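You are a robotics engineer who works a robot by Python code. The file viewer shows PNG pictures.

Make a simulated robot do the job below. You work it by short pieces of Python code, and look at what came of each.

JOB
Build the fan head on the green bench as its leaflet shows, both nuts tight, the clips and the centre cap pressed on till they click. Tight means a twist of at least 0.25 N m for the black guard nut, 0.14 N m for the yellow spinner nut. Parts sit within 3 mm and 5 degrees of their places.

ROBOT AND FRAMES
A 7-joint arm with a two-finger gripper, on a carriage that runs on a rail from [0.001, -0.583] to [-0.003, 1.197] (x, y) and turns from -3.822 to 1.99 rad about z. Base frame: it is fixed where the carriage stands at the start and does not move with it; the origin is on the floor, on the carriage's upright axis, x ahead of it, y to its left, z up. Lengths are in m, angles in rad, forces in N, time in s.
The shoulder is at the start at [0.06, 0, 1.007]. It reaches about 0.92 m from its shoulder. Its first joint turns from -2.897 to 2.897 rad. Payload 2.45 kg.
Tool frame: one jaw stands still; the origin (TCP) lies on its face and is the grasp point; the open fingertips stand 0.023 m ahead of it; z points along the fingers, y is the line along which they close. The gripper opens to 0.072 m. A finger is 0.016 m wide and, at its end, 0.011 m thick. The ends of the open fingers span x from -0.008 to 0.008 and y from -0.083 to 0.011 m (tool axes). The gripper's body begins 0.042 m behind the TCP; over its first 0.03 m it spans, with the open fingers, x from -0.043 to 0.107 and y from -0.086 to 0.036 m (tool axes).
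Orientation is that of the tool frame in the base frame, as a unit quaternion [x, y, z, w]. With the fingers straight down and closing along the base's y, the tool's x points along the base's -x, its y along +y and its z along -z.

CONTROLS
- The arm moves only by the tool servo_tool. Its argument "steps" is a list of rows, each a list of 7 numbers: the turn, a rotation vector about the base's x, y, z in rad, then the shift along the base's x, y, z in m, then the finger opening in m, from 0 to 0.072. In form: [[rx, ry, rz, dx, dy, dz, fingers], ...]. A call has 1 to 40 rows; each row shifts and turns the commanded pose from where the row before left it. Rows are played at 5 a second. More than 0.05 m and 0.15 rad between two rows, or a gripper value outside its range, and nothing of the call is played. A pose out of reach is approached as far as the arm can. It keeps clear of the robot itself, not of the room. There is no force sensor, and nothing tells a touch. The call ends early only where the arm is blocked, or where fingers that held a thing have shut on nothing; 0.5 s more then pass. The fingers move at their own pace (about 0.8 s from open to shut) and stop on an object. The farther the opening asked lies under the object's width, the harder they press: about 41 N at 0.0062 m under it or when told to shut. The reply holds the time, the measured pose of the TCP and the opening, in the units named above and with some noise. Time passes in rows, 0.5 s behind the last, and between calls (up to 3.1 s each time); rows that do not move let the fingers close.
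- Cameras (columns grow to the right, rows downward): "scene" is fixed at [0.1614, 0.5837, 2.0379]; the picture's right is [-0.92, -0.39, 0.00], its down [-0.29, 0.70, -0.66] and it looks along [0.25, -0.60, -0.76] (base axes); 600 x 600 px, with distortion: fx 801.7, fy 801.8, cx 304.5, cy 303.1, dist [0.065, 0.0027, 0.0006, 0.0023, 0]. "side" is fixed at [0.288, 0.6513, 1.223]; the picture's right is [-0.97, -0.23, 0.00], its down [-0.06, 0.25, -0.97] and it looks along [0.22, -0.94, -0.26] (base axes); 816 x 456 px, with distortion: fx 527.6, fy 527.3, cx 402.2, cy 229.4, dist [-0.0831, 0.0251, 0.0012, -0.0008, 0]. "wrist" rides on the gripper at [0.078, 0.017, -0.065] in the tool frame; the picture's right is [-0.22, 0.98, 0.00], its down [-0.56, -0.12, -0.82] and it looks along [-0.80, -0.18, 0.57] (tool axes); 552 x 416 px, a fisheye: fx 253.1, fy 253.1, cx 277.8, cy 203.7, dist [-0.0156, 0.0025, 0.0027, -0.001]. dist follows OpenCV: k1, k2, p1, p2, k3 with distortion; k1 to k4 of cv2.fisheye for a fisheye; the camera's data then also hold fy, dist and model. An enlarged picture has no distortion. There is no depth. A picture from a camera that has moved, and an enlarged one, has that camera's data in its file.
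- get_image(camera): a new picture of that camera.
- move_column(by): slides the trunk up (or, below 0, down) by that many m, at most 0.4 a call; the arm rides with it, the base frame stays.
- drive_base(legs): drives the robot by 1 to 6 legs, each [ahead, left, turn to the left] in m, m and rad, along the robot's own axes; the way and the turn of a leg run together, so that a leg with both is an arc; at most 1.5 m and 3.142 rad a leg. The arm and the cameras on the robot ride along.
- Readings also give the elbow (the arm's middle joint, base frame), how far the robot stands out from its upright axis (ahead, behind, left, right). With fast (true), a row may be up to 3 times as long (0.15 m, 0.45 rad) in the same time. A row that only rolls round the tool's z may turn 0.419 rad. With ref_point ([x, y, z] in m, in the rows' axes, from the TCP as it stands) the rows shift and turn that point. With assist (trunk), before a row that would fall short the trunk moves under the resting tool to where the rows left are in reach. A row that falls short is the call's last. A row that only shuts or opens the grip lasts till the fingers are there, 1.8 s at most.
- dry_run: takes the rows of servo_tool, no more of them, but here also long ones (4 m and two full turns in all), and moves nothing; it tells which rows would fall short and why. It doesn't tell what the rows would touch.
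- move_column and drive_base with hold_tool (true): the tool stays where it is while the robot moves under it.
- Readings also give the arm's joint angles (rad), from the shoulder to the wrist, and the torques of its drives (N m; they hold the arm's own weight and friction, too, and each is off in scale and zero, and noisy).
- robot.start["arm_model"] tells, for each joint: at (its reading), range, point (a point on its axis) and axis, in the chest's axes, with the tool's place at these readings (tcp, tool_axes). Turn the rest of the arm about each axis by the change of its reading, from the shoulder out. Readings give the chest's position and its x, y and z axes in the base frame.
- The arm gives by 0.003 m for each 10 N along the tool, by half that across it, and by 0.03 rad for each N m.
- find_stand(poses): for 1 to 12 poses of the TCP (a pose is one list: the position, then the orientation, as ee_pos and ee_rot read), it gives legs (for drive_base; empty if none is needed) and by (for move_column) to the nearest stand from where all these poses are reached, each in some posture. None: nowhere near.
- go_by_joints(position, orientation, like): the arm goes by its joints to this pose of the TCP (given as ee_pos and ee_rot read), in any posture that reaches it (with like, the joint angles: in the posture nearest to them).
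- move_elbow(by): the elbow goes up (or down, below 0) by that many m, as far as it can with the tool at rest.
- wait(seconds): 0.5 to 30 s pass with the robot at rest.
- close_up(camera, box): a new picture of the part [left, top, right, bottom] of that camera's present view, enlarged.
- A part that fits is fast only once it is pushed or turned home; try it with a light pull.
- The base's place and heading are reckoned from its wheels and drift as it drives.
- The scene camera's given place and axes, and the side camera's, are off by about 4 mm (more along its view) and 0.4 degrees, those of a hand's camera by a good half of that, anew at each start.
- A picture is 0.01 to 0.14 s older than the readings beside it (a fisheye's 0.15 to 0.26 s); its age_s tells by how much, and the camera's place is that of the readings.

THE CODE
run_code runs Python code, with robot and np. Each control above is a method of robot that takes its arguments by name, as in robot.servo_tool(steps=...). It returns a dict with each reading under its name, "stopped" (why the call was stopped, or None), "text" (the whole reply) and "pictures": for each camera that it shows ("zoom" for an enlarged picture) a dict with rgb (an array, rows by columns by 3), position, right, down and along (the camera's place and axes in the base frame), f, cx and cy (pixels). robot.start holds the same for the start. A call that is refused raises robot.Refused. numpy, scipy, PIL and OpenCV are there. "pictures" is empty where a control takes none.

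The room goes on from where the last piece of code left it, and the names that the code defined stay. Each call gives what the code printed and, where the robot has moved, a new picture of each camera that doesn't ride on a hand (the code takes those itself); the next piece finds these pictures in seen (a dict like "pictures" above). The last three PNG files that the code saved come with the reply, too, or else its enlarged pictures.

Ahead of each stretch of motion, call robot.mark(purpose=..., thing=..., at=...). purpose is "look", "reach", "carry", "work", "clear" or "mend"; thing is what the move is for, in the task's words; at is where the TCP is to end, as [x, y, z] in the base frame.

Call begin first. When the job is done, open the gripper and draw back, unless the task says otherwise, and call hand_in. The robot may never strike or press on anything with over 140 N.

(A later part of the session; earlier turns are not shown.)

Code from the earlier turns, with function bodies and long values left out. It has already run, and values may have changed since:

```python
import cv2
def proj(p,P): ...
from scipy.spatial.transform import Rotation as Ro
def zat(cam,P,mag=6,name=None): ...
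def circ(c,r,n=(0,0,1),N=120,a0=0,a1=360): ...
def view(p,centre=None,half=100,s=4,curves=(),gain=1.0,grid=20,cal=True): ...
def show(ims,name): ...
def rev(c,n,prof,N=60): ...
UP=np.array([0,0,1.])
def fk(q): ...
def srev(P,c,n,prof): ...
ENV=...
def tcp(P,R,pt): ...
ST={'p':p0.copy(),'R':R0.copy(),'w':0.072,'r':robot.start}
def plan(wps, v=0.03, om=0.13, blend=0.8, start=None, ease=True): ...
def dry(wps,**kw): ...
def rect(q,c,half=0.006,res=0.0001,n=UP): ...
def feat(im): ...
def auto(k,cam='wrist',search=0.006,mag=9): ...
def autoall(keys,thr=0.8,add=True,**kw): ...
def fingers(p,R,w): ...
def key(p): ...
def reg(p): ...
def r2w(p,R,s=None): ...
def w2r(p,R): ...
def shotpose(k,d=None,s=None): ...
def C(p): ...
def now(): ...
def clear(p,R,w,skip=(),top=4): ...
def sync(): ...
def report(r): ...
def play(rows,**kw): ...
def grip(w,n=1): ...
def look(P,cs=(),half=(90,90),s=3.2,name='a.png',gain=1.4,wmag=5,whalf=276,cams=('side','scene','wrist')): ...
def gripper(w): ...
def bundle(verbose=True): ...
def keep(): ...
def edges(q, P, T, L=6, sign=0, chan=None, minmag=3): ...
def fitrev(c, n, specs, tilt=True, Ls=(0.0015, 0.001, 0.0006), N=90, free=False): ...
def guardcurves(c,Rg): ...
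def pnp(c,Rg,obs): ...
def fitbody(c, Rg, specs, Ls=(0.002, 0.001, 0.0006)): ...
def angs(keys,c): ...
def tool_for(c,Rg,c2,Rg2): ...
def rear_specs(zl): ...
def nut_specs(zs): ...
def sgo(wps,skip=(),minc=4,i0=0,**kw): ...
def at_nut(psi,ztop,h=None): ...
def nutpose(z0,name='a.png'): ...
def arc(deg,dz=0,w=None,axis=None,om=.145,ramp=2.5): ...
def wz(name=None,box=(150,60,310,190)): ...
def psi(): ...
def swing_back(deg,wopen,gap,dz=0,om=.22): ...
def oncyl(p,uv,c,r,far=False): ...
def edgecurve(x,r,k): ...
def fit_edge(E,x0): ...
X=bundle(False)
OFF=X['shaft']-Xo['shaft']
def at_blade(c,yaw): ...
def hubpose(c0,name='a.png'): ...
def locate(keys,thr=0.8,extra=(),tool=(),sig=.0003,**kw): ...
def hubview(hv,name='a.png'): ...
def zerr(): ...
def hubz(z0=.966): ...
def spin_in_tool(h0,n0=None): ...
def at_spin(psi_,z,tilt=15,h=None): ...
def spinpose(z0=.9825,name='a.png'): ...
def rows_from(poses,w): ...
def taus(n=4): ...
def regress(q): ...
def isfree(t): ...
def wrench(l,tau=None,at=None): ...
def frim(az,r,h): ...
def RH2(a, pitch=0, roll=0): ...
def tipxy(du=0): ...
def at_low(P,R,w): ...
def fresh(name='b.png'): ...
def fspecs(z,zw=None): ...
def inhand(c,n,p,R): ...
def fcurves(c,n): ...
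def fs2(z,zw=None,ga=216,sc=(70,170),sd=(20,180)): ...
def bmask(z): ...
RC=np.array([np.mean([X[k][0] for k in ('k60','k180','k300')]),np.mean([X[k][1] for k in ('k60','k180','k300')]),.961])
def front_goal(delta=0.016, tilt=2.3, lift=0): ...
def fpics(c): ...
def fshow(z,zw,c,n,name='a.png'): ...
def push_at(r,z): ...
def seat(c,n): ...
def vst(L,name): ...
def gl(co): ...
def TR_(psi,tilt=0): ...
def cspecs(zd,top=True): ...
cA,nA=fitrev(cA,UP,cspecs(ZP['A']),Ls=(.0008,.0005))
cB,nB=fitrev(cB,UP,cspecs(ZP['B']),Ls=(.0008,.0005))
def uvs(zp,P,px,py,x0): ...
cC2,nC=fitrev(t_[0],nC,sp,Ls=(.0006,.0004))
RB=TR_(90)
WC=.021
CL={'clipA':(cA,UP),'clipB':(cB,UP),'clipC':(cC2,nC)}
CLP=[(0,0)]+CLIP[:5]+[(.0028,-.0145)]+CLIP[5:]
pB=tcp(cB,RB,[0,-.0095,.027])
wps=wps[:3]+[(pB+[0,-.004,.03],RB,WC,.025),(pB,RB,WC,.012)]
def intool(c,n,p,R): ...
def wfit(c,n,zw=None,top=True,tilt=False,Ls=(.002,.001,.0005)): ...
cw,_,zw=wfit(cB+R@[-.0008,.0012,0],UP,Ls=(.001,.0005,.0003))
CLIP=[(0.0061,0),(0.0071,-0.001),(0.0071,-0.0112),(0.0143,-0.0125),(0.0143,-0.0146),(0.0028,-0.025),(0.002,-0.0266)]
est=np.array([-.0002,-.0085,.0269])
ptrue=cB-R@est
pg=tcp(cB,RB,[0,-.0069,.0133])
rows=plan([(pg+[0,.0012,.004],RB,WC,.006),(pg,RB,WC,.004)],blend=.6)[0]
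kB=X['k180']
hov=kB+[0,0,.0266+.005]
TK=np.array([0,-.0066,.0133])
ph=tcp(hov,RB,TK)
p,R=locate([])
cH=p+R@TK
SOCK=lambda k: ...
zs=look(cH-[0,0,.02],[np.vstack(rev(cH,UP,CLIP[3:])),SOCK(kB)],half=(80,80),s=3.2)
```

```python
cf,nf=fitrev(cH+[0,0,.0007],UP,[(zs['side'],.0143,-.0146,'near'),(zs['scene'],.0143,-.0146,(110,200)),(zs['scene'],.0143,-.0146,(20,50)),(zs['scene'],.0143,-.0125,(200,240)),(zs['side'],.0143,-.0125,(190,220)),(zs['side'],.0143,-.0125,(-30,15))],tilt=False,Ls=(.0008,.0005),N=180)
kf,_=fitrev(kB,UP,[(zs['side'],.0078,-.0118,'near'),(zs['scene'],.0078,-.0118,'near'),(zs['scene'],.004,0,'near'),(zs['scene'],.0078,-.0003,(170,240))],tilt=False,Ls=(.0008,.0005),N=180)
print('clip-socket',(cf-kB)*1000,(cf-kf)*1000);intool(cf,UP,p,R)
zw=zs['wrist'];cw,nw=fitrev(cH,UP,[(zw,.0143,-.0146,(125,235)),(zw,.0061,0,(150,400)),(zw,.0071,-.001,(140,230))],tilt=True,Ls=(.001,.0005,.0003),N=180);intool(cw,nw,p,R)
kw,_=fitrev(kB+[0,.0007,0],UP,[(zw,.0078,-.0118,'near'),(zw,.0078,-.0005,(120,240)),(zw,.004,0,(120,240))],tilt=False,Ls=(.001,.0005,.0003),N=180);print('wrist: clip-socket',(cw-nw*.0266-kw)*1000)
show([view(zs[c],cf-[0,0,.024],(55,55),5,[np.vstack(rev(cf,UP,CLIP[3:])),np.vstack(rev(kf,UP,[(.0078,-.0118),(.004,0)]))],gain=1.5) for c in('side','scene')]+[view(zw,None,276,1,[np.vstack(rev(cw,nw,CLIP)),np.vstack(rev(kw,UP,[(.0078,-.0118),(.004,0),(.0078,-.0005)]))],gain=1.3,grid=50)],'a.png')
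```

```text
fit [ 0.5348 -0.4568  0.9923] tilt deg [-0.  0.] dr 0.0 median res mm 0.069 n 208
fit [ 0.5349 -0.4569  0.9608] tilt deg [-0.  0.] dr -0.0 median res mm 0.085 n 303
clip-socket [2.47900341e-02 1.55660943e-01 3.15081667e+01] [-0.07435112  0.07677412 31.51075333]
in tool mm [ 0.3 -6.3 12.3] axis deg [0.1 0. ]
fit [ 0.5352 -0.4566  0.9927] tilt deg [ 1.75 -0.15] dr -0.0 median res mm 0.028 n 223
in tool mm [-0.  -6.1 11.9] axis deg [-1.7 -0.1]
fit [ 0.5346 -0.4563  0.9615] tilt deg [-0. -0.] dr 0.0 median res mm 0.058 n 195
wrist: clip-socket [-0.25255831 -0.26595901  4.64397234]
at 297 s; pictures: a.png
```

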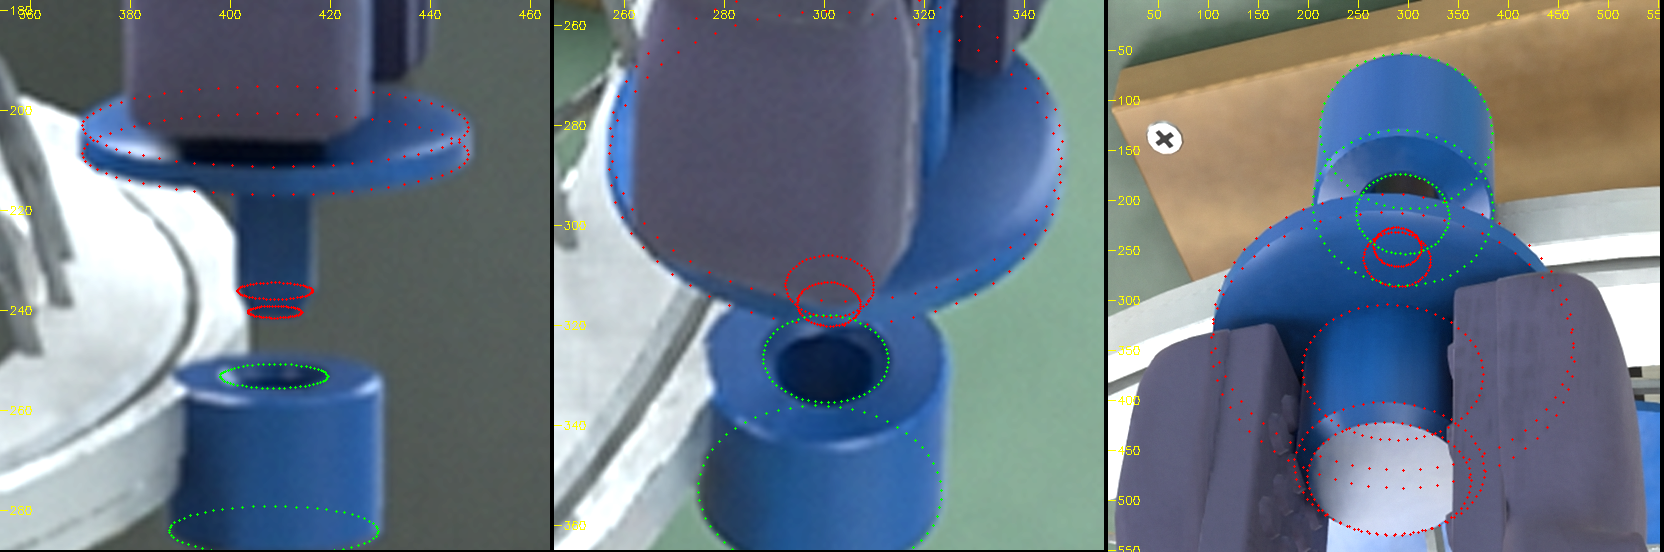

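```python
TKB=R.T@(cf-p);ST['p']=p.copy();w0=wrench(ST['r']);z_free=ST['p'][2]
robot.mark(purpose='work',thing='clip',at=list(map(float,ST['p']-[0,0,.0169])))
def down(ds,w): return [[0,0,0,0,0,-d/1000,w] for d in ds]
play(down([2,3,3,3,3,3,2.5,1.5],.006))
p,R=now();print(w0,wrench(ST['r']),'zerr',zerr()*1000)
def clook(k,name='a.png',dz=0):
    cs=[np.vstack(rev(k+[0,0,.0146+dz],UP,CLIP[3:5])),circ(k-[0,0,.0118],.0078,UP,40)]
    return look(k,cs,half=(55,55),s=5,name=name)
zs=clook(kB)
```

```text
t 298.6 stop None pos [ 0.5346 -0.4506  0.9889] err mm [0.8 0.7 5.2] [-0.5 -0.   5.3] rot [ 0.03  0.12 -0.13] w 0.0124 
  q [-0.709, 0.545, -0.62, 1.799, 0.094, 1.082, -0.367] tau [0.45, -17.97, -2.15, -2.86, -0.01, -0.34, 0.05] chest z 1.0062
(array([-2. ,  0.5, -1. ]), array([-0.  , -0.41, -0.06])) (array([  1.5,   0.5, -10.2]), array([-0.03,  0.  , -0.03])) zerr 5.238667677366915
at 299 s; pictures: scene, side, a.png
```

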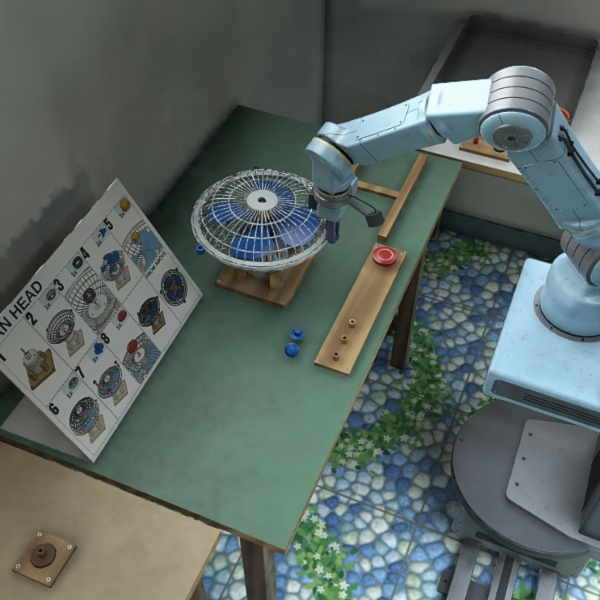

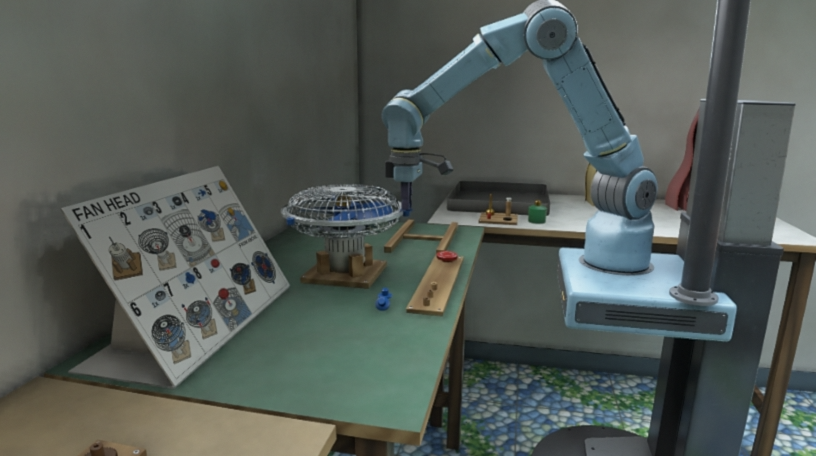

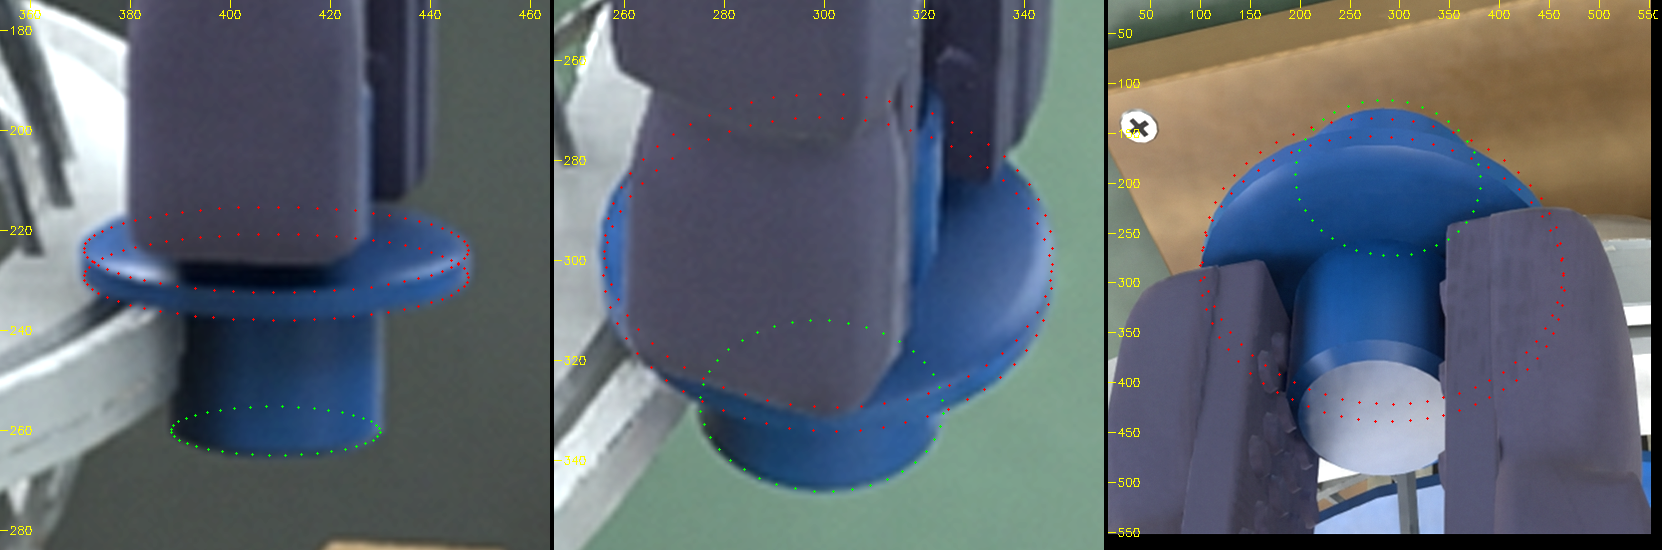

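```python
def cheight(k,zs=None):
    z=zs or {c:zat(c,k,6) for c in('side',)};q=C(z['side']);o=[]
    for c_,r_ in ((k,.0143),(k-[0,0,.0118],.0078)):
        P=circ(c_,r_,UP,180);rad=(P-c_)/r_;vv=q['position']-P;vv[:,2]=0;m=(rad*vv).sum(1)/np.linalg.norm(vv,axis=1)>.3
        E,nr,ok=edges(q,P,np.cross(UP,rad),3);m&=ok;a=proj(q,P);g=((proj(q,P+[0,0,.001])-a)*nr).sum(1);o.append(float(np.median((((E-a)*nr).sum(1)/g)[m])))
    print('flange %.2f socket %.2f mm'%tuple(o));return o
cheight(kB,zs);zs_a=zs
play(down([2,2,2,1],.006));print(wrench(ST['r']),'zerr',zerr()*1000)
zs=clook(kB);cheight(kB,zs)
```

```text
flange 0.19 socket 0.00 mm
t 299.6 stop None pos [ 0.5358 -0.4506  0.9883] err mm [ 0.2  1.5 10.6] [ 0.7 -0.  11.7] rot [-0.08 -0.22 -0.13] w 0.0124 
  q [-0.709, 0.546, -0.618, 1.801, 0.099, 1.07, -0.363] tau [1.54, -9.08, -0.74, -0.21, -0.07, -0.5, 0.02] chest z 1.0058
(array([  8.4,   0.5, -27.1]), array([-0.08,  0.96, -0.01])) zerr 11.135372263124276
flange 0.00 socket 0.00 mm
at 300 s; pictures: scene, side, a.png
```

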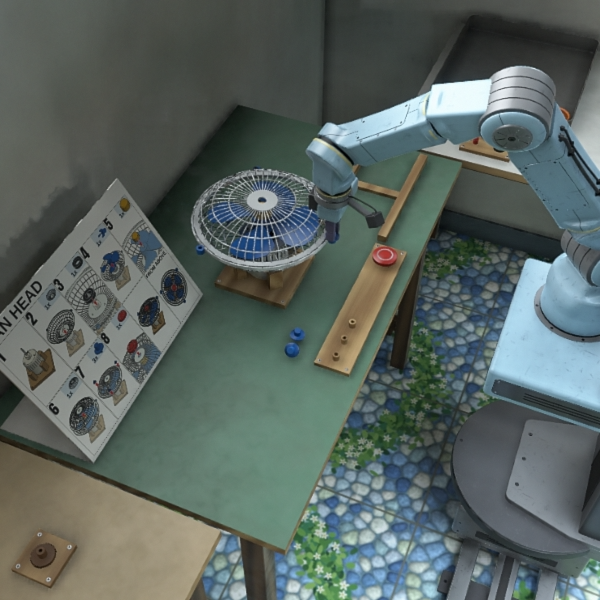

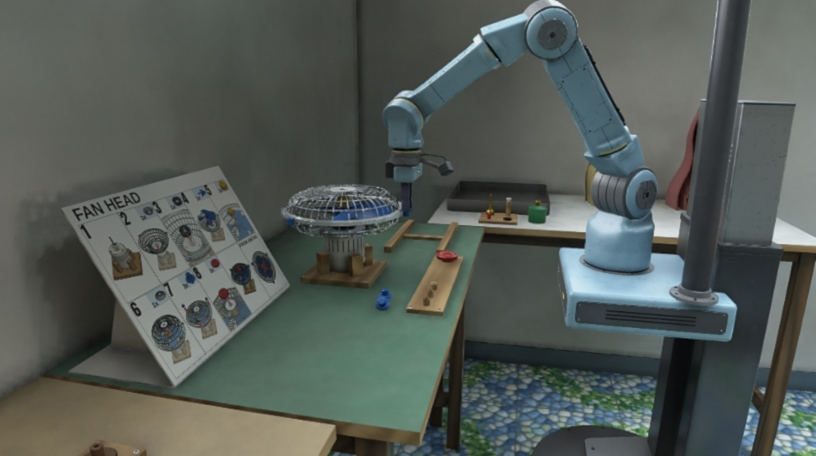

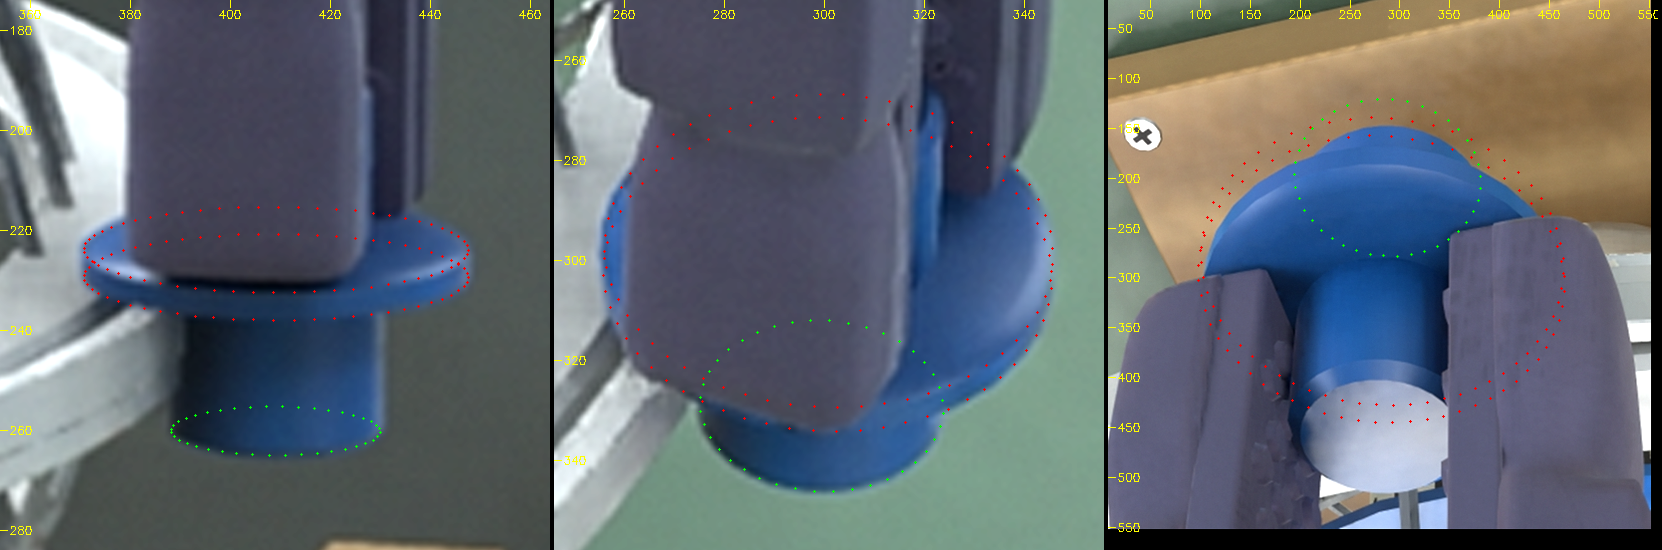

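```python
play(down([-3,-4,-3.5,-2,-1.3],.006));print(wrench(ST['r']),'zerr',zerr()*1000)
zs=clook(kB);cheight(kB,zs)
```

```text
t 301.2 stop None pos [ 0.5348 -0.4498  0.991 ] err mm [-0.1  0.3  1. ] [-0.4  0.7  0.5] rot [-0.03  0.12 -0.06] w 0.0124 
  q [-0.71, 0.539, -0.618, 1.796, 0.086, 1.089, -0.361] tau [-0.36, -23.46, -2.19, -5.29, -0.02, 0.05, 0.07] chest z 1.0052
(array([-1.5,  1.8,  1.9]), array([-0.22, -0.08, -0.04])) zerr 0.7507711135786299
flange 0.76 socket 0.00 mm
at 301 s; pictures: scene, side, a.png
```

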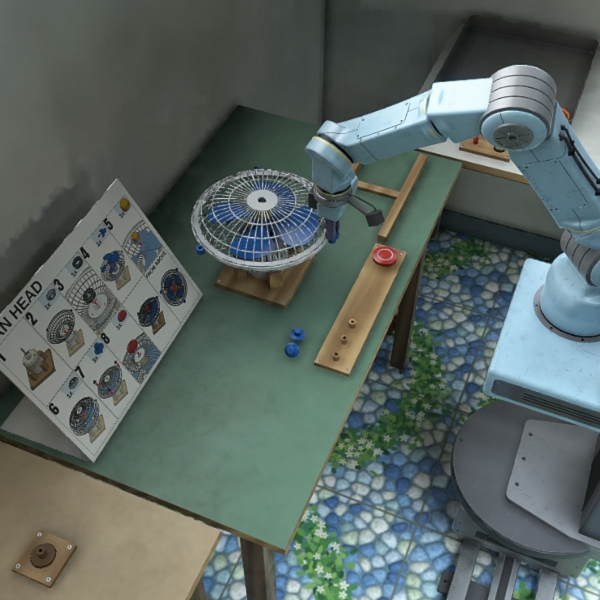

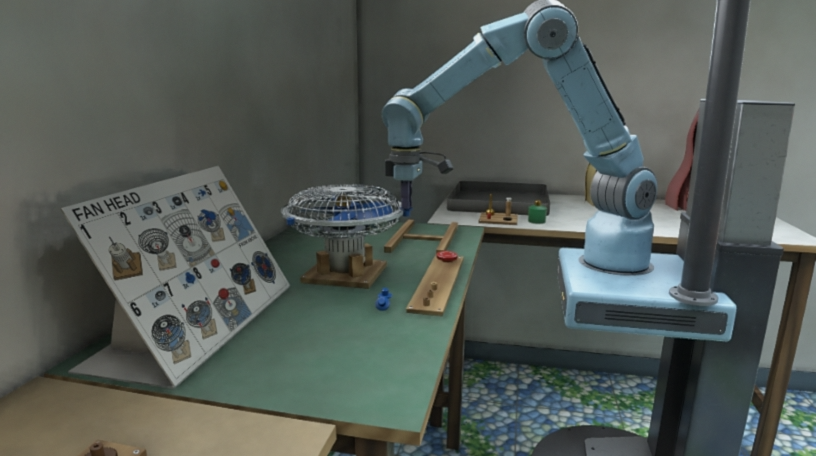

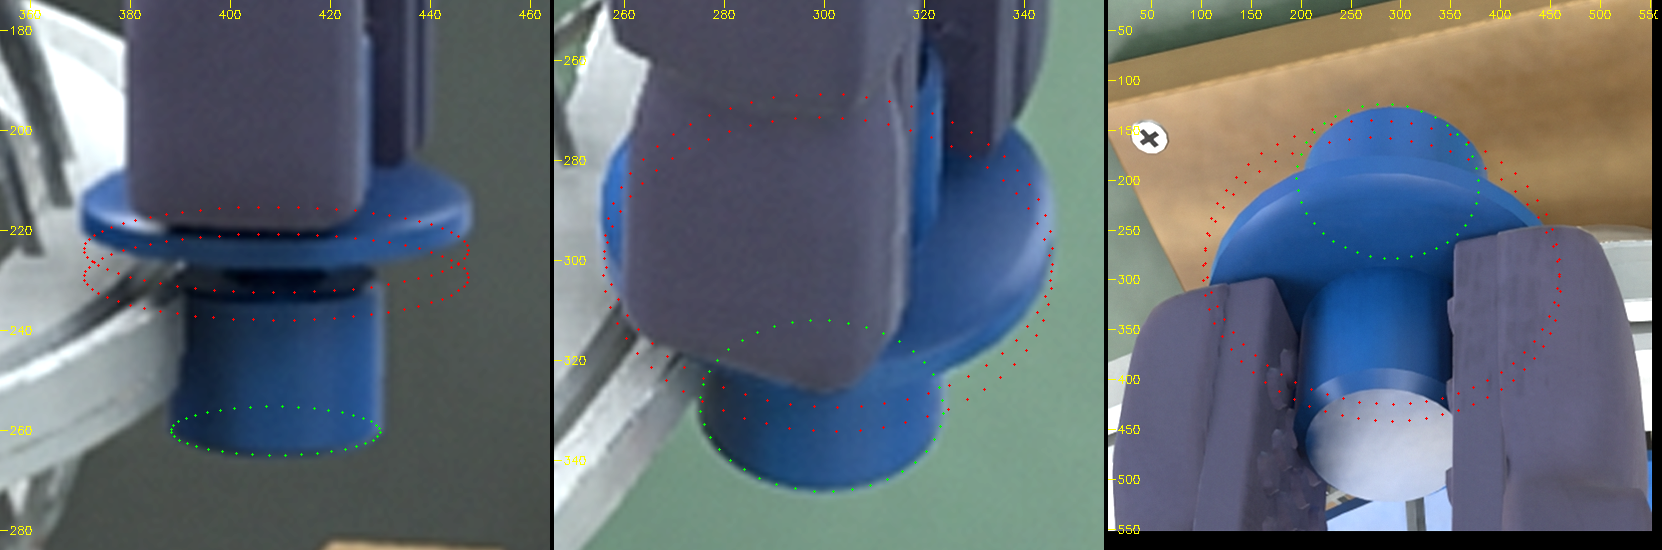

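```python
def track(ref,cur,box,rng=(-70,15)):
    l,t,r,b=box;T=ref['rgb'][t:b,l:r].astype(np.float32);S=cur['rgb'][t+rng[0]:b+rng[1],l-4:r+4].astype(np.float32)
    M=cv2.matchTemplate(S,T,cv2.TM_CCOEFF_NORMED);j,i=np.unravel_index(M.argmax(),M.shape)
    sub=lambda a,b,c:0.5*(a-c)/(a-2*b+c)
    dy=j+rng[0]+(sub(*M[j-1:j+2,i]) if 0<j<M.shape[0]-1 else 0);dx=i-4+(sub(*M[j,i-1:i+2]) if 0<i<M.shape[1]-1 else 0)
    return dx,dy,M.max()
REF=zs_a['side'];PXZ=(proj(C(REF),kB+[0,0,.001])-proj(C(REF),kB))[0,1]
def state(tag=''):
    z=zat('side',kB,6);dx,dy,m=track(REF,z,(438,212,456,242));f=wrench(ST['r'])[0]
    print(tag,'cmd z %.1f  gap %.2f dx %.2f (%.2f) F %s tau2 %.1f chest %.4f ee z %.4f'%(ST['p'][2]*1000,dy/PXZ+.19,dx/abs(PXZ),m,f,ST['r']['joint torques'][1],ST['r']['chest position'][2],ST['r']['ee_pos'][2]));return dy/PXZ+.19
import io,contextlib
def quiet(rows):
    with contextlib.redirect_stdout(io.StringIO()):play(rows)
g=state('now')
robot.mark(purpose='work',thing='clip',at=list(map(float,ST['p']-[0,0,.004])))
quiet(down([-3,-5,-4,-1,1,4,4,3],.006));g=state('re-entered')
for i in range(5):
    quiet(down([1.5],.006));g=state()
    if g<.3:break
```

```text
now cmd z 990.4  gap 3.98 dx 0.09 (0.98) F [-1.5  1.8  1.9] tau2 -23.5 chest 1.0052 ee z 0.9914
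re-entered cmd z 991.4  gap 5.09 dx 0.02 (0.99) F [-0.5 -0.1 -0.9] tau2 -22.5 chest 1.0052 ee z 0.9928
 cmd z 989.9  gap 4.03 dx -0.02 (0.98) F [-0.4  0.2 -1.2] tau2 -22.3 chest 1.0052 ee z 0.9910
 cmd z 988.4  gap 2.23 dx -0.02 (0.98) F [ 0.9  0.5 -0.4] tau2 -22.2 chest 1.0052 ee z 0.9894
 cmd z 986.9  gap 1.32 dx 0.08 (0.99) F [ 0.6  0.  -2.7] tau2 -21.5 chest 1.0052 ee z 0.9884
 cmd z 985.4  gap 0.29 dx -0.05 (0.98) F [-2.1  0.9 -1.5] tau2 -22.1 chest 1.0052 ee z 0.9882
at 305 s; pictures: scene, side, 1142_zoom.png, 1145_zoom.png, 1148_zoom.png
```

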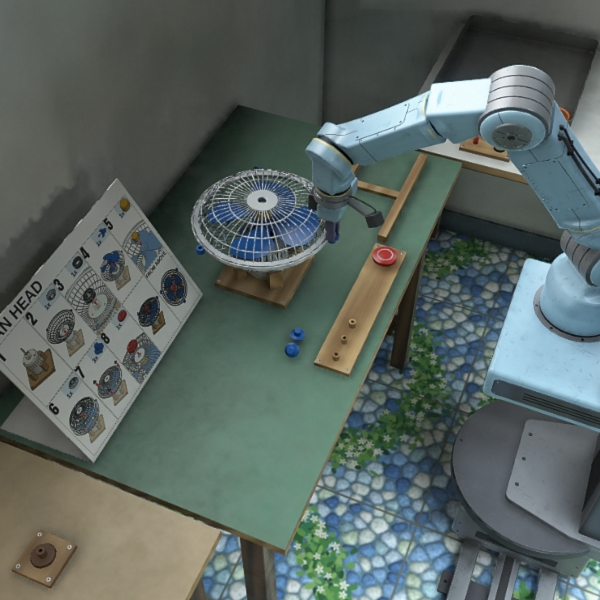

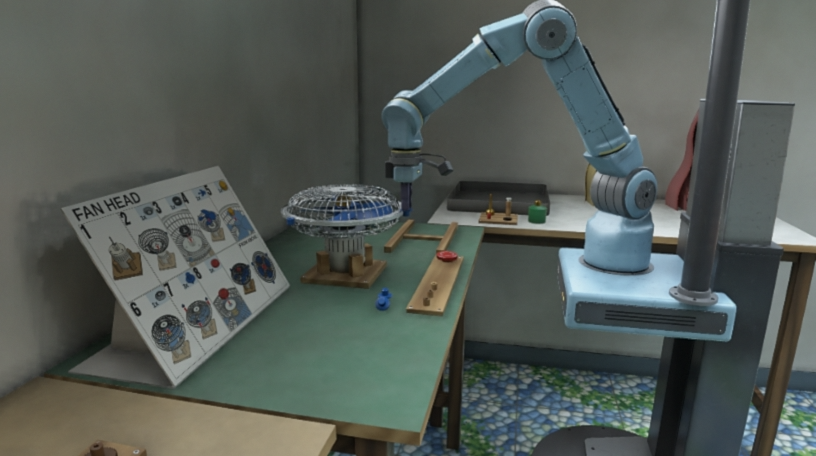

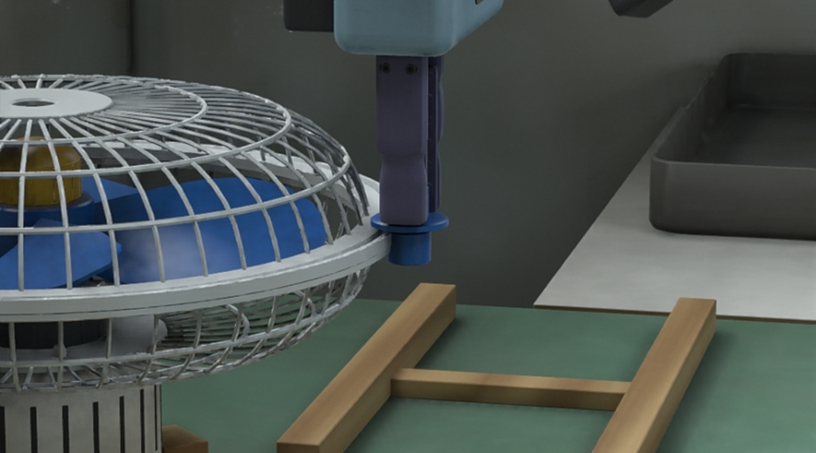

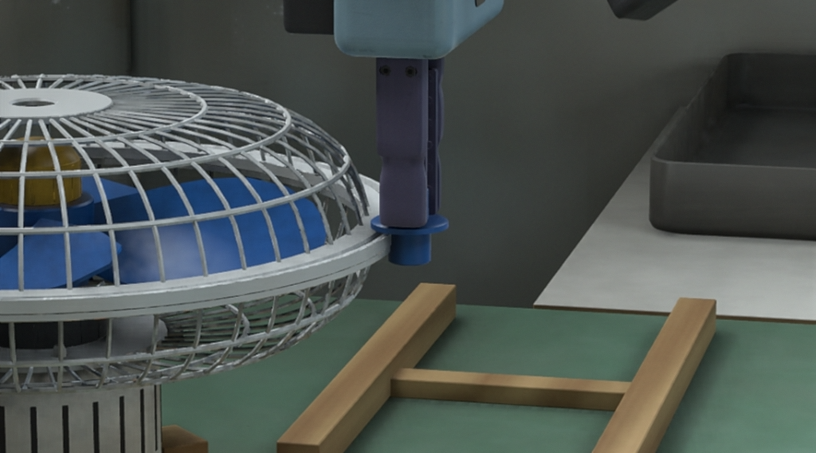

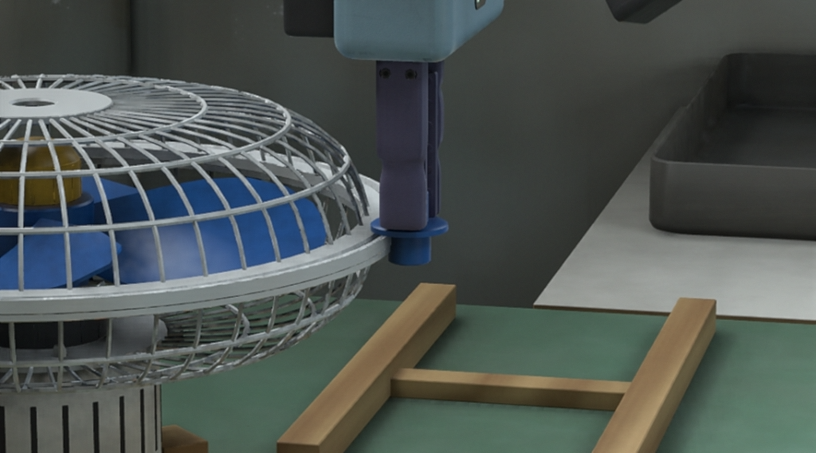

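```python
quiet(down([2,3,3,2],.006));state('pressed')
quiet(down([-2,-3,-3,-2],.006));state('eased')
for i in range(4):
    quiet(down([-.8],.006));g=state()
    if g>.9 or ST['r']['joint torques'][1]<-24.8:break
show([view(zat('side',kB,6),kB,55,4,gain=1.4)],'a.png')
```

```text
pressed cmd z 975.4  gap 0.06 dx 0.12 (0.98) F [  8.3   2.7 -28.8] tau2 -8.0 chest 1.0064 ee z 0.9881
eased cmd z 985.4  gap 0.25 dx 0.01 (0.98) F [-1.1  0.1  0.1] tau2 -22.4 chest 1.0064 ee z 0.9882
 cmd z 986.2  gap 0.26 dx -0.01 (0.98) F [-2.7 -0.1  2. ] tau2 -23.8 chest 1.0066 ee z 0.9882
 cmd z 987.0  gap 0.29 dx -0.05 (0.98) F [-3.3  0.1  5.2] tau2 -25.2 chest 1.0066 ee z 0.9882
at 308 s; pictures: scene, side, a.png
```

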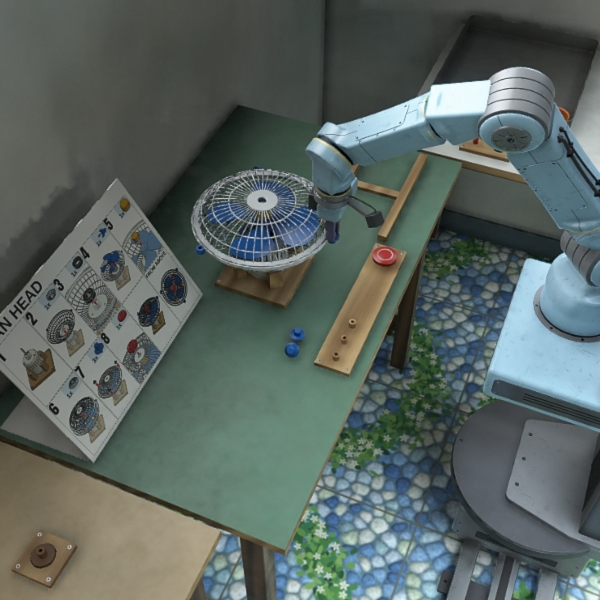

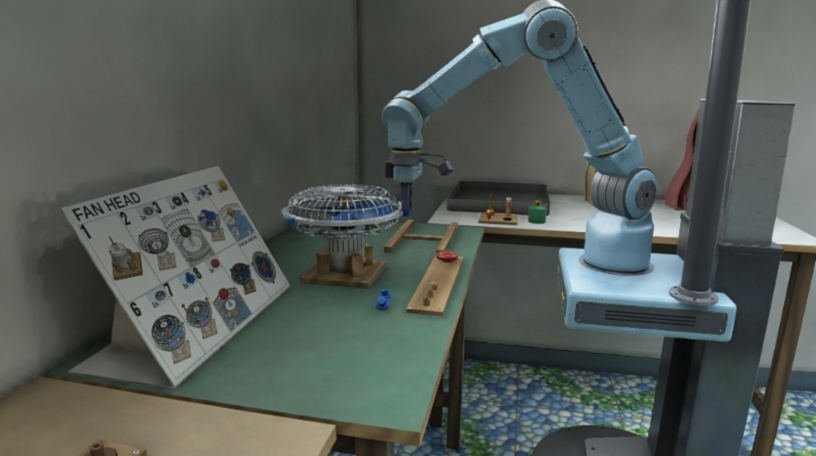

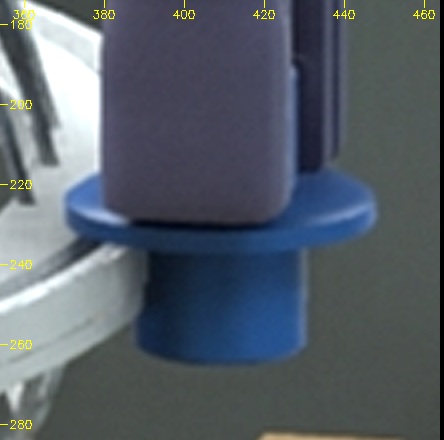

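```python
t_=taus(4);print(wrench(ST['r'],t_));state('holding')
# next: clip A, leaning away from the guard
azA=np.degrees(np.arctan2(*(cA-RC)[1::-1]));print(azA)
RA=TR_(44,12);TA=np.array([0,-.0066,.0185])   # TA: tool point at the middle of the gripped part of the knob
gA=cA-UP*.0042
pA=tcp(gA,RA,[0,-.0095,.0185]);print(clear(pA,RA,WC,top=6))
for ps in (30,40,45):
    Rk=TR_(ps,12);pk=tcp(X['k300']+UP*(.0146-.0042),Rk,TA);print(ps,clear(pk,Rk,.0124,top=4),clear(pk+Rk@[0,.002,0],Rk,.018,top=4),np.linalg.norm(pk-Rk[:,2]*.1816-[.06,-.583,1.007]))
for ps,tl in ((150,12),(140,12),(135,14)):
    Rk=TR_(ps,tl);pk=tcp(X['k60']+UP*(.0146-.0042),Rk,TA);print(ps,clear(pk,Rk,.0124,top=6),np.linalg.norm(pk-Rk[:,2]*.1816-[.06,-.583,1.007]))
    print(robot.find_stand(poses=[list(map(float,np.r_[pk+[0,0,h],Ro.from_matrix(Rk).as_quat()])) for h in(0,.04)])['text'])
for q4 in (.035,.2,.4,.6,.8):
    q=np.array(ST['r']['joint angles']);q[3]=q4;pts=fk(q)[2];print(q4,np.linalg.norm(pts[5]-pts[1]))
show([view(zat('side',kB,6),kB,55,4,gain=1.4)],'a.png')
```

```text
tau mean [ 1.900e-01 -2.486e+01 -3.640e+00 -5.670e+00 -5.000e-02 -1.400e-01
  1.000e-02] j7 [0.05, 0.04, 0.03, -0.03, -0.04]
(array([-1.7,  0. ,  4.3]), array([ 0.04, -0.27,  0.01]))
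holding cmd z 987.0  gap 0.28 dx 0.02 (0.96) F [-3.3  0.1  5.2] tau2 -25.2 chest 1.0066 ee z 0.9882
133.94242102948837
[(1.8, 'fix', 'clipA'), (2.1, 'mov', 'clipA'), (11.3, 'fix', 'clipC'), (16.5, 'fix', 'table'), (16.5, 'mov', 'table'), (30.5, 'mov', 'clipC')]
30 [(3.9, 'fix', 'rear'), (3.9, 'mov', 'rear'), (5.2, 'mov', 'sock'), (5.6, 'fix', 'sock')] [(3.9, 'fix', 'rear'), (3.9, 'mov', 'rear'), (5.9, 'fix', 'front'), (5.9, 'mov', 'front')] 0.6983862035676793
40 [(3.9, 'fix', 'rear'), (3.9, 'mov', 'rear'), (4.7, 'fix', 'front'), (5.1, 'mov', 'sock')] [(3.9, 'fix', 'rear'), (3.9, 'mov', 'rear'), (4.7, 'fix', 'front'), (5.9, 'mov', 'sock')] 0.691796788725287
45 [(3.9, 'fix', 'rear'), (3.9, 'mov', 'rear'), (4.4, 'fix', 'front'), (5.1, 'mov', 'sock')] [(3.9, 'fix', 'rear'), (4.2, 'mov', 'rear'), (4.4, 'fix', 'front'), (5.9, 'mov', 'sock')] 0.6887152614767434
150 [(4.0, 'fix', 'rear'), (4.0, 'mov', 'rear'), (5.3, 'fix', 'front'), (5.3, 'mov', 'front'), (5.3, 'mov', 'sock'), (5.6, 'fix', 'sock')] 0.719802081044962
legs: [[0.0001, 0.1501, 0.0]]
by: 0.1
140 [(4.0, 'fix', 'rear'), (4.0, 'mov', 'rear'), (4.6, 'mov', 'front'), (5.3, 'mov', 'sock'), (5.7, 'fix', 'sock'), (6.1, 'fix', 'front')] 0.7165043435380992
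legs: [[0.0001, 0.1501, 0.0]]
by: 0.1
135 [(3.8, 'mov', 'rear'), (4.0, 'fix', 'rear'), (4.3, 'mov', 'front'), (5.0, 'mov', 'sock'), (5.4, 'fix', 'sock'), (6.6, 'fix', 'front')] 0.708995131190989
legs: [[0.0001, 0.1501, 0.0]]
by: 0.1
0.035 0.7312587273360142
0.2 0.7340616259283939
0.4 0.7308476805760233
0.6 0.7204228356453077
0.8 0.7028953098885623
at 310 s; pictures: scene, side, a.png
```

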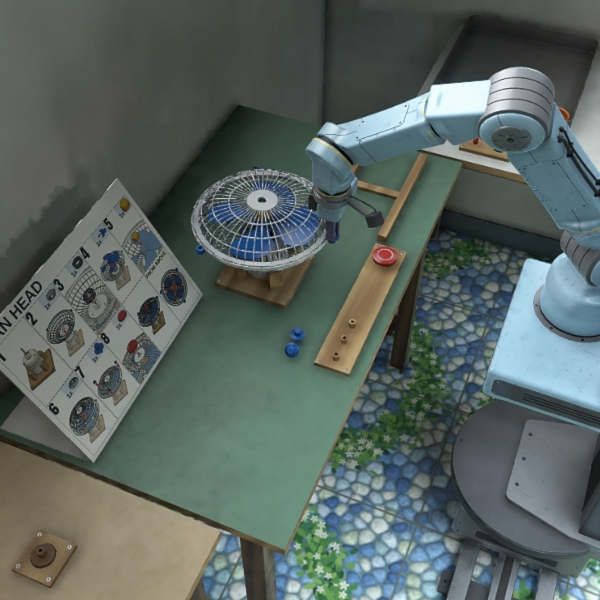

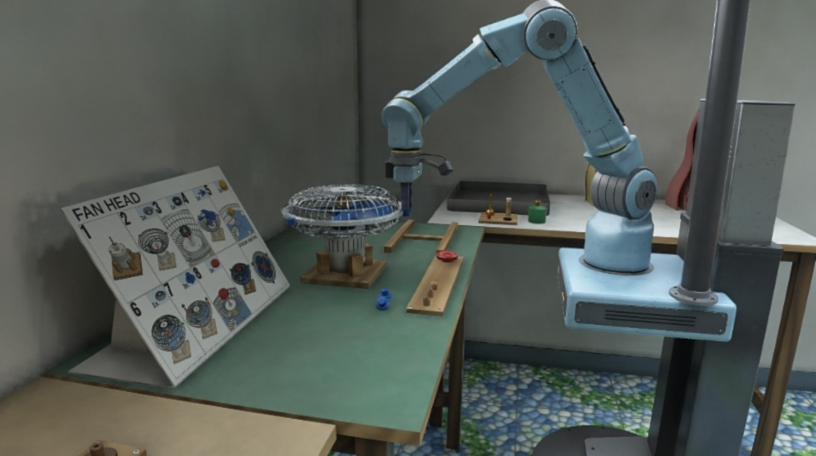

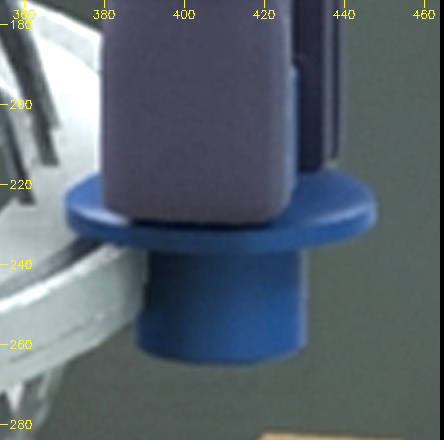

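```python
robot.mark(purpose='clear',thing='clip',at=list(map(float,ST['p']+[0,.002,.02])))
quiet([[0,0,0,0,0,-.0018,.006],[0,0,0,0,0,0,WC]])
CL['clip1']=(kB+[0,0,.0148],UP);ENV['clip1']=lambda P:srev(P+OFF,*CL['clip1'],CLP)
ST['p']=ST['p']+[0,0,.0015]
q0=ST['p'].copy();pA=tcp(gA,RA,[0,-.0100,.0185+.014]);up=-RA[:,2]
wps=[(q0+[0,.002,.004],RB,WC,.006),(q0+[-.003,.003,.02],RB,WC,.012),(np.array([.513,-.39,1.0]),TR_(72,5),WC,.026),(pA+up*.085,RA,WC,.028),(pA+up*.02,RA,WC,.022),(pA,RA,WC,.01)]
robot.mark(purpose='reach',thing='clip',at=list(map(float,tcp(gA,RA,TA))))
rows,PP,RR,ws=plan(wps);print([clear(PP[i],RR[i],ws[i],(),1)[0] for i in range(0,len(PP))])
sgo(wps,skip=('clip1',),minc=3)
p,R=locate([]);intool(cA,UP,p,R)
zs=look(cA,fingers(p,R,WC)+[np.vstack(rev(cA,UP,CLIP[:5]))],half=(80,80),s=3)
```

```text
[(0.0, 'fix', 'clip1'), (0.0, 'fix', 'clip1'), (0.1, 'fix', 'clip1'), (1.7, 'fix', 'clip1'), (3.2, 'mov', 'clip1'), (5.5, 'mov', 'clip1'), (15.8, 'mov', 'clip1'), (30.0, 'mov', 'rear'), (34.8, 'mov', 'rear'), (43.1, 'mov', 'rear'), (52.3, 'box', 'rear'), (46.6, 'box', 'rear'), (38.9, 'box', 'rear'), (34.6, 'box', 'rear'), (27.9, 'fix', 'clipA'), (15.7, 'fix', 'clipA'), (9.0, 'fix', 'clipA'), (6.8, 'fix', 'clipA'), (6.6, 'fix', 'clipA')]
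clearance [((2.5, 'fix', 'rear'), 0), ((2.6, 'fix', 'rear'), 0.5)]
Traceback (most recent call last):
  File "code121", line 9, in <module>
    sgo(wps,skip=('clip1',),minc=3)
    ~~~^^^^^^^^^^^^^^^^^^^^^^^^^^^^
  File "code43", line 8, in sgo
    print('clearance',sorted(o)[:2]);assert min(o)[0][0]>=minc,'too close';return go(wps,**kw)
                                            ^^^^^^^^^^^^^^^^^^
AssertionError: too close
at 311 s; pictures: scene, side
```

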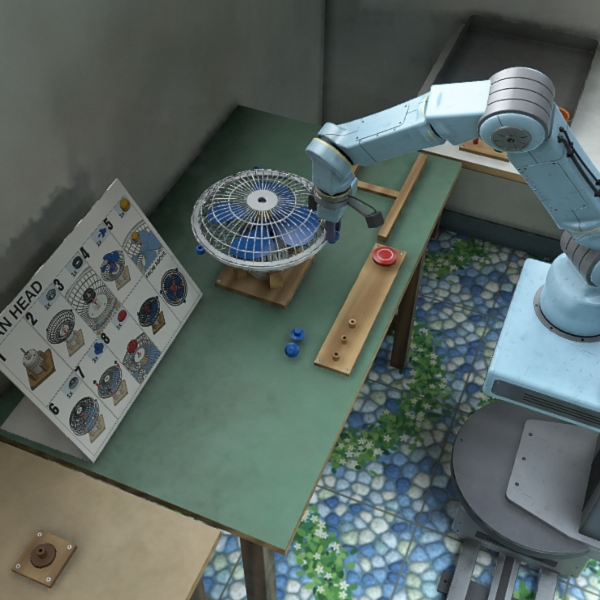

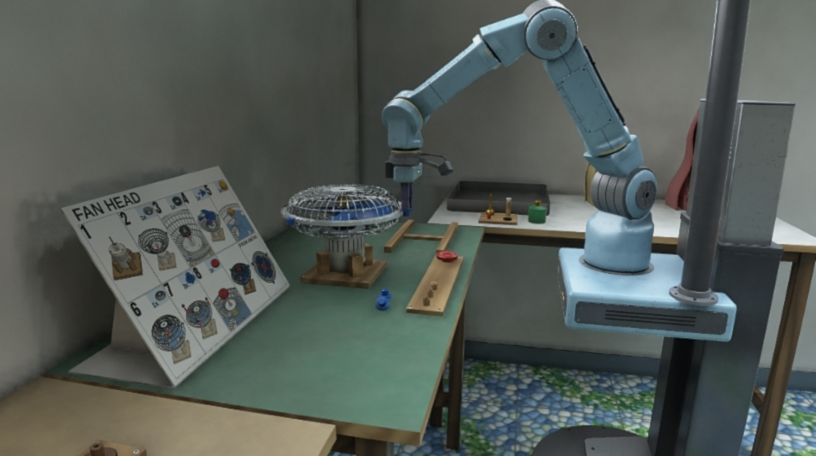

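```python
wps[0]=(q0+[0,.0028,.0005],RB,WC,.002);wps[1]=(q0+[-.002,.003,.022],RB,WC,.01)
sgo(wps,skip=('clip1',),minc=2)
p,R=locate([]);intool(cA,UP,p,R)
zs=look(cA,fingers(p,R,WC)+[np.vstack(rev(cA,UP,CLIP[:5]))],half=(80,80),s=3)
```

```text
clearance [((2.5, 'fix', 'rear'), 0), ((2.5, 'fix', 'rear'), 0.5)]
t 314.9 stop None pos [ 0.5487 -0.3068  0.8546] err mm [-1.6  1.1 -0.4] [-1.2 -0.   0.1] rot [ 0.25  0.12 -0.29] w 0.0205 
  q [-1.065, 0.967, -0.796, 1.663, 0.424, 0.874, 0.637] tau [0.38, -28.58, -5.84, -3.43, -0.05, -0.26, -0.04] chest z 1.0061

shot corr [-0.1  -0.05  0.12] [ 0.5  0.  -0. ] vs cmd [-0.8 -0.   0. ] [ 0.15  0.07 -0.18] cost 2.0 []
in tool mm [-1.5 -9.4 28.5] axis deg [-11.8   0.1]
at 315 s; pictures: scene, side, a.png
```

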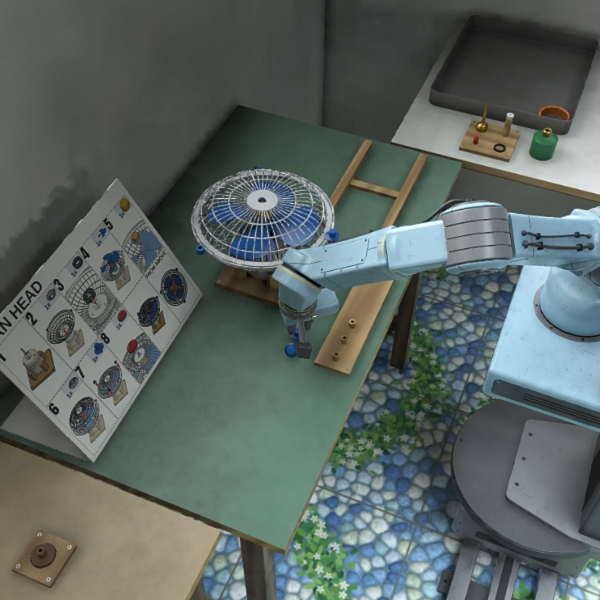

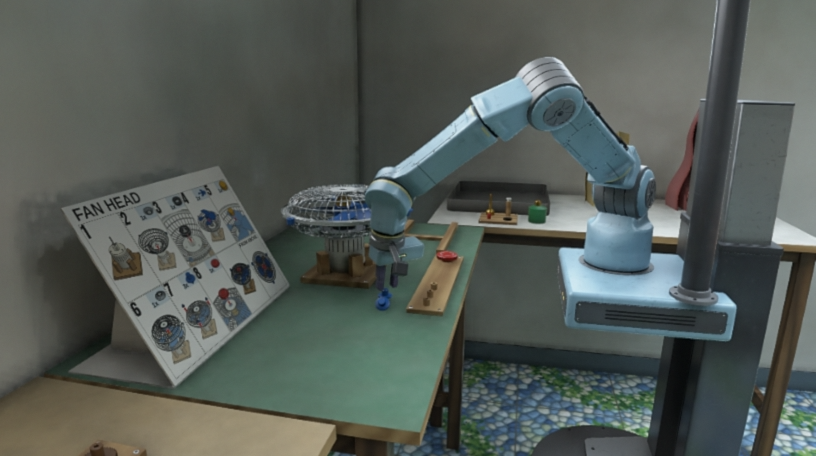

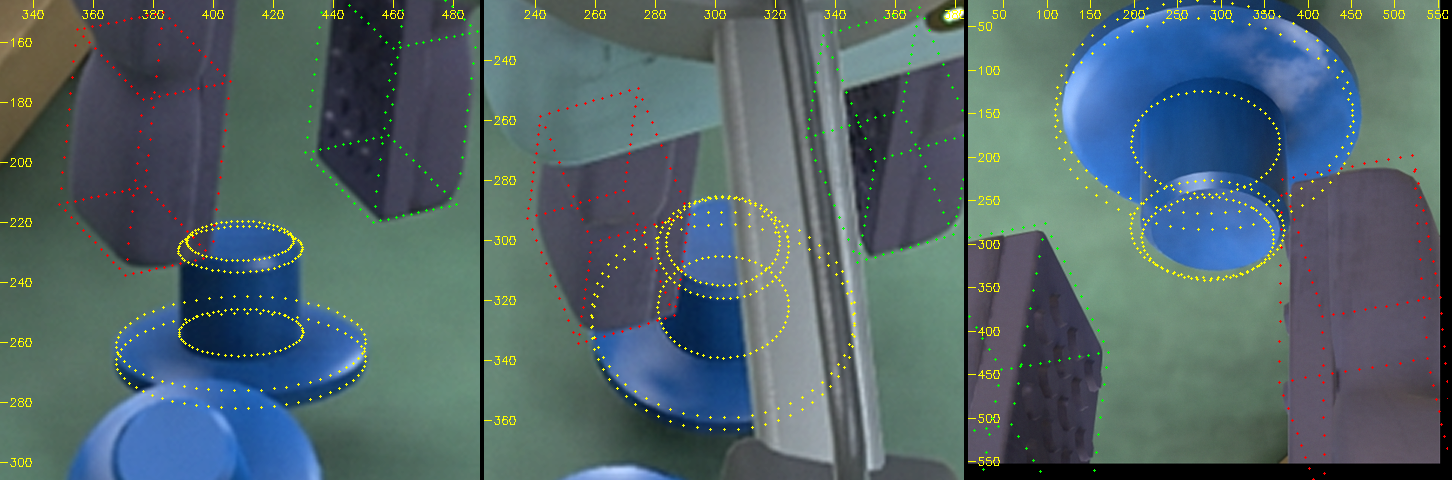

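```python
def wfit(c,n,zw=None,tilt=False,Ls=(.0015,.001,.0005,.0003),held=False):
    zw=zw or zat('wrist',c-n*.008,4);q=C(zw);d=q['position']-c;P0=circ(c,1,n,360)-c;a=int(np.argmax(P0@d))
    s=[(zw,.0143,-.0146,(a-58,a+45)),(zw,.0061,0,(a-40,a+210)),(zw,.0071,-.001,(a-50,a+40))] if held else [(zw,.0143,-.0146,(a-70,a+85)),(zw,.0061,0,'all'),(zw,.0071,-.001,'near')]
    c2,n2=fitrev(c,n,s,tilt=tilt,Ls=Ls,N=180);return c2,n2,zw
cw,_,zw=wfit(cA+R@[-.0007,.0007,.0008],UP,Ls=(.0008,.0005,.0003));intool(cw,UP,p,R);print((cw-cA)*1000)
show([view(zw,None,276,1.,[np.vstack(rev(cw,UP,CLIP[:5]))]+fingers(p,R,WC),grid=50)]+[view(zs[c],cA,80,3.4,fingers(p-(cw-cA),R,WC),gain=1.5) for c in('side','scene')],'a.png')
```

```text
fit [ 0.5493 -0.3204  0.8239] tilt deg [-0.  0.] dr 0.0 median res mm 0.039 n 306
in tool mm [-3.4 -9.4 32. ] axis deg [-11.8   0.1]
[ 1.80352298 -1.84218493 -3.04894353]
at 315 s; pictures: a.png
```

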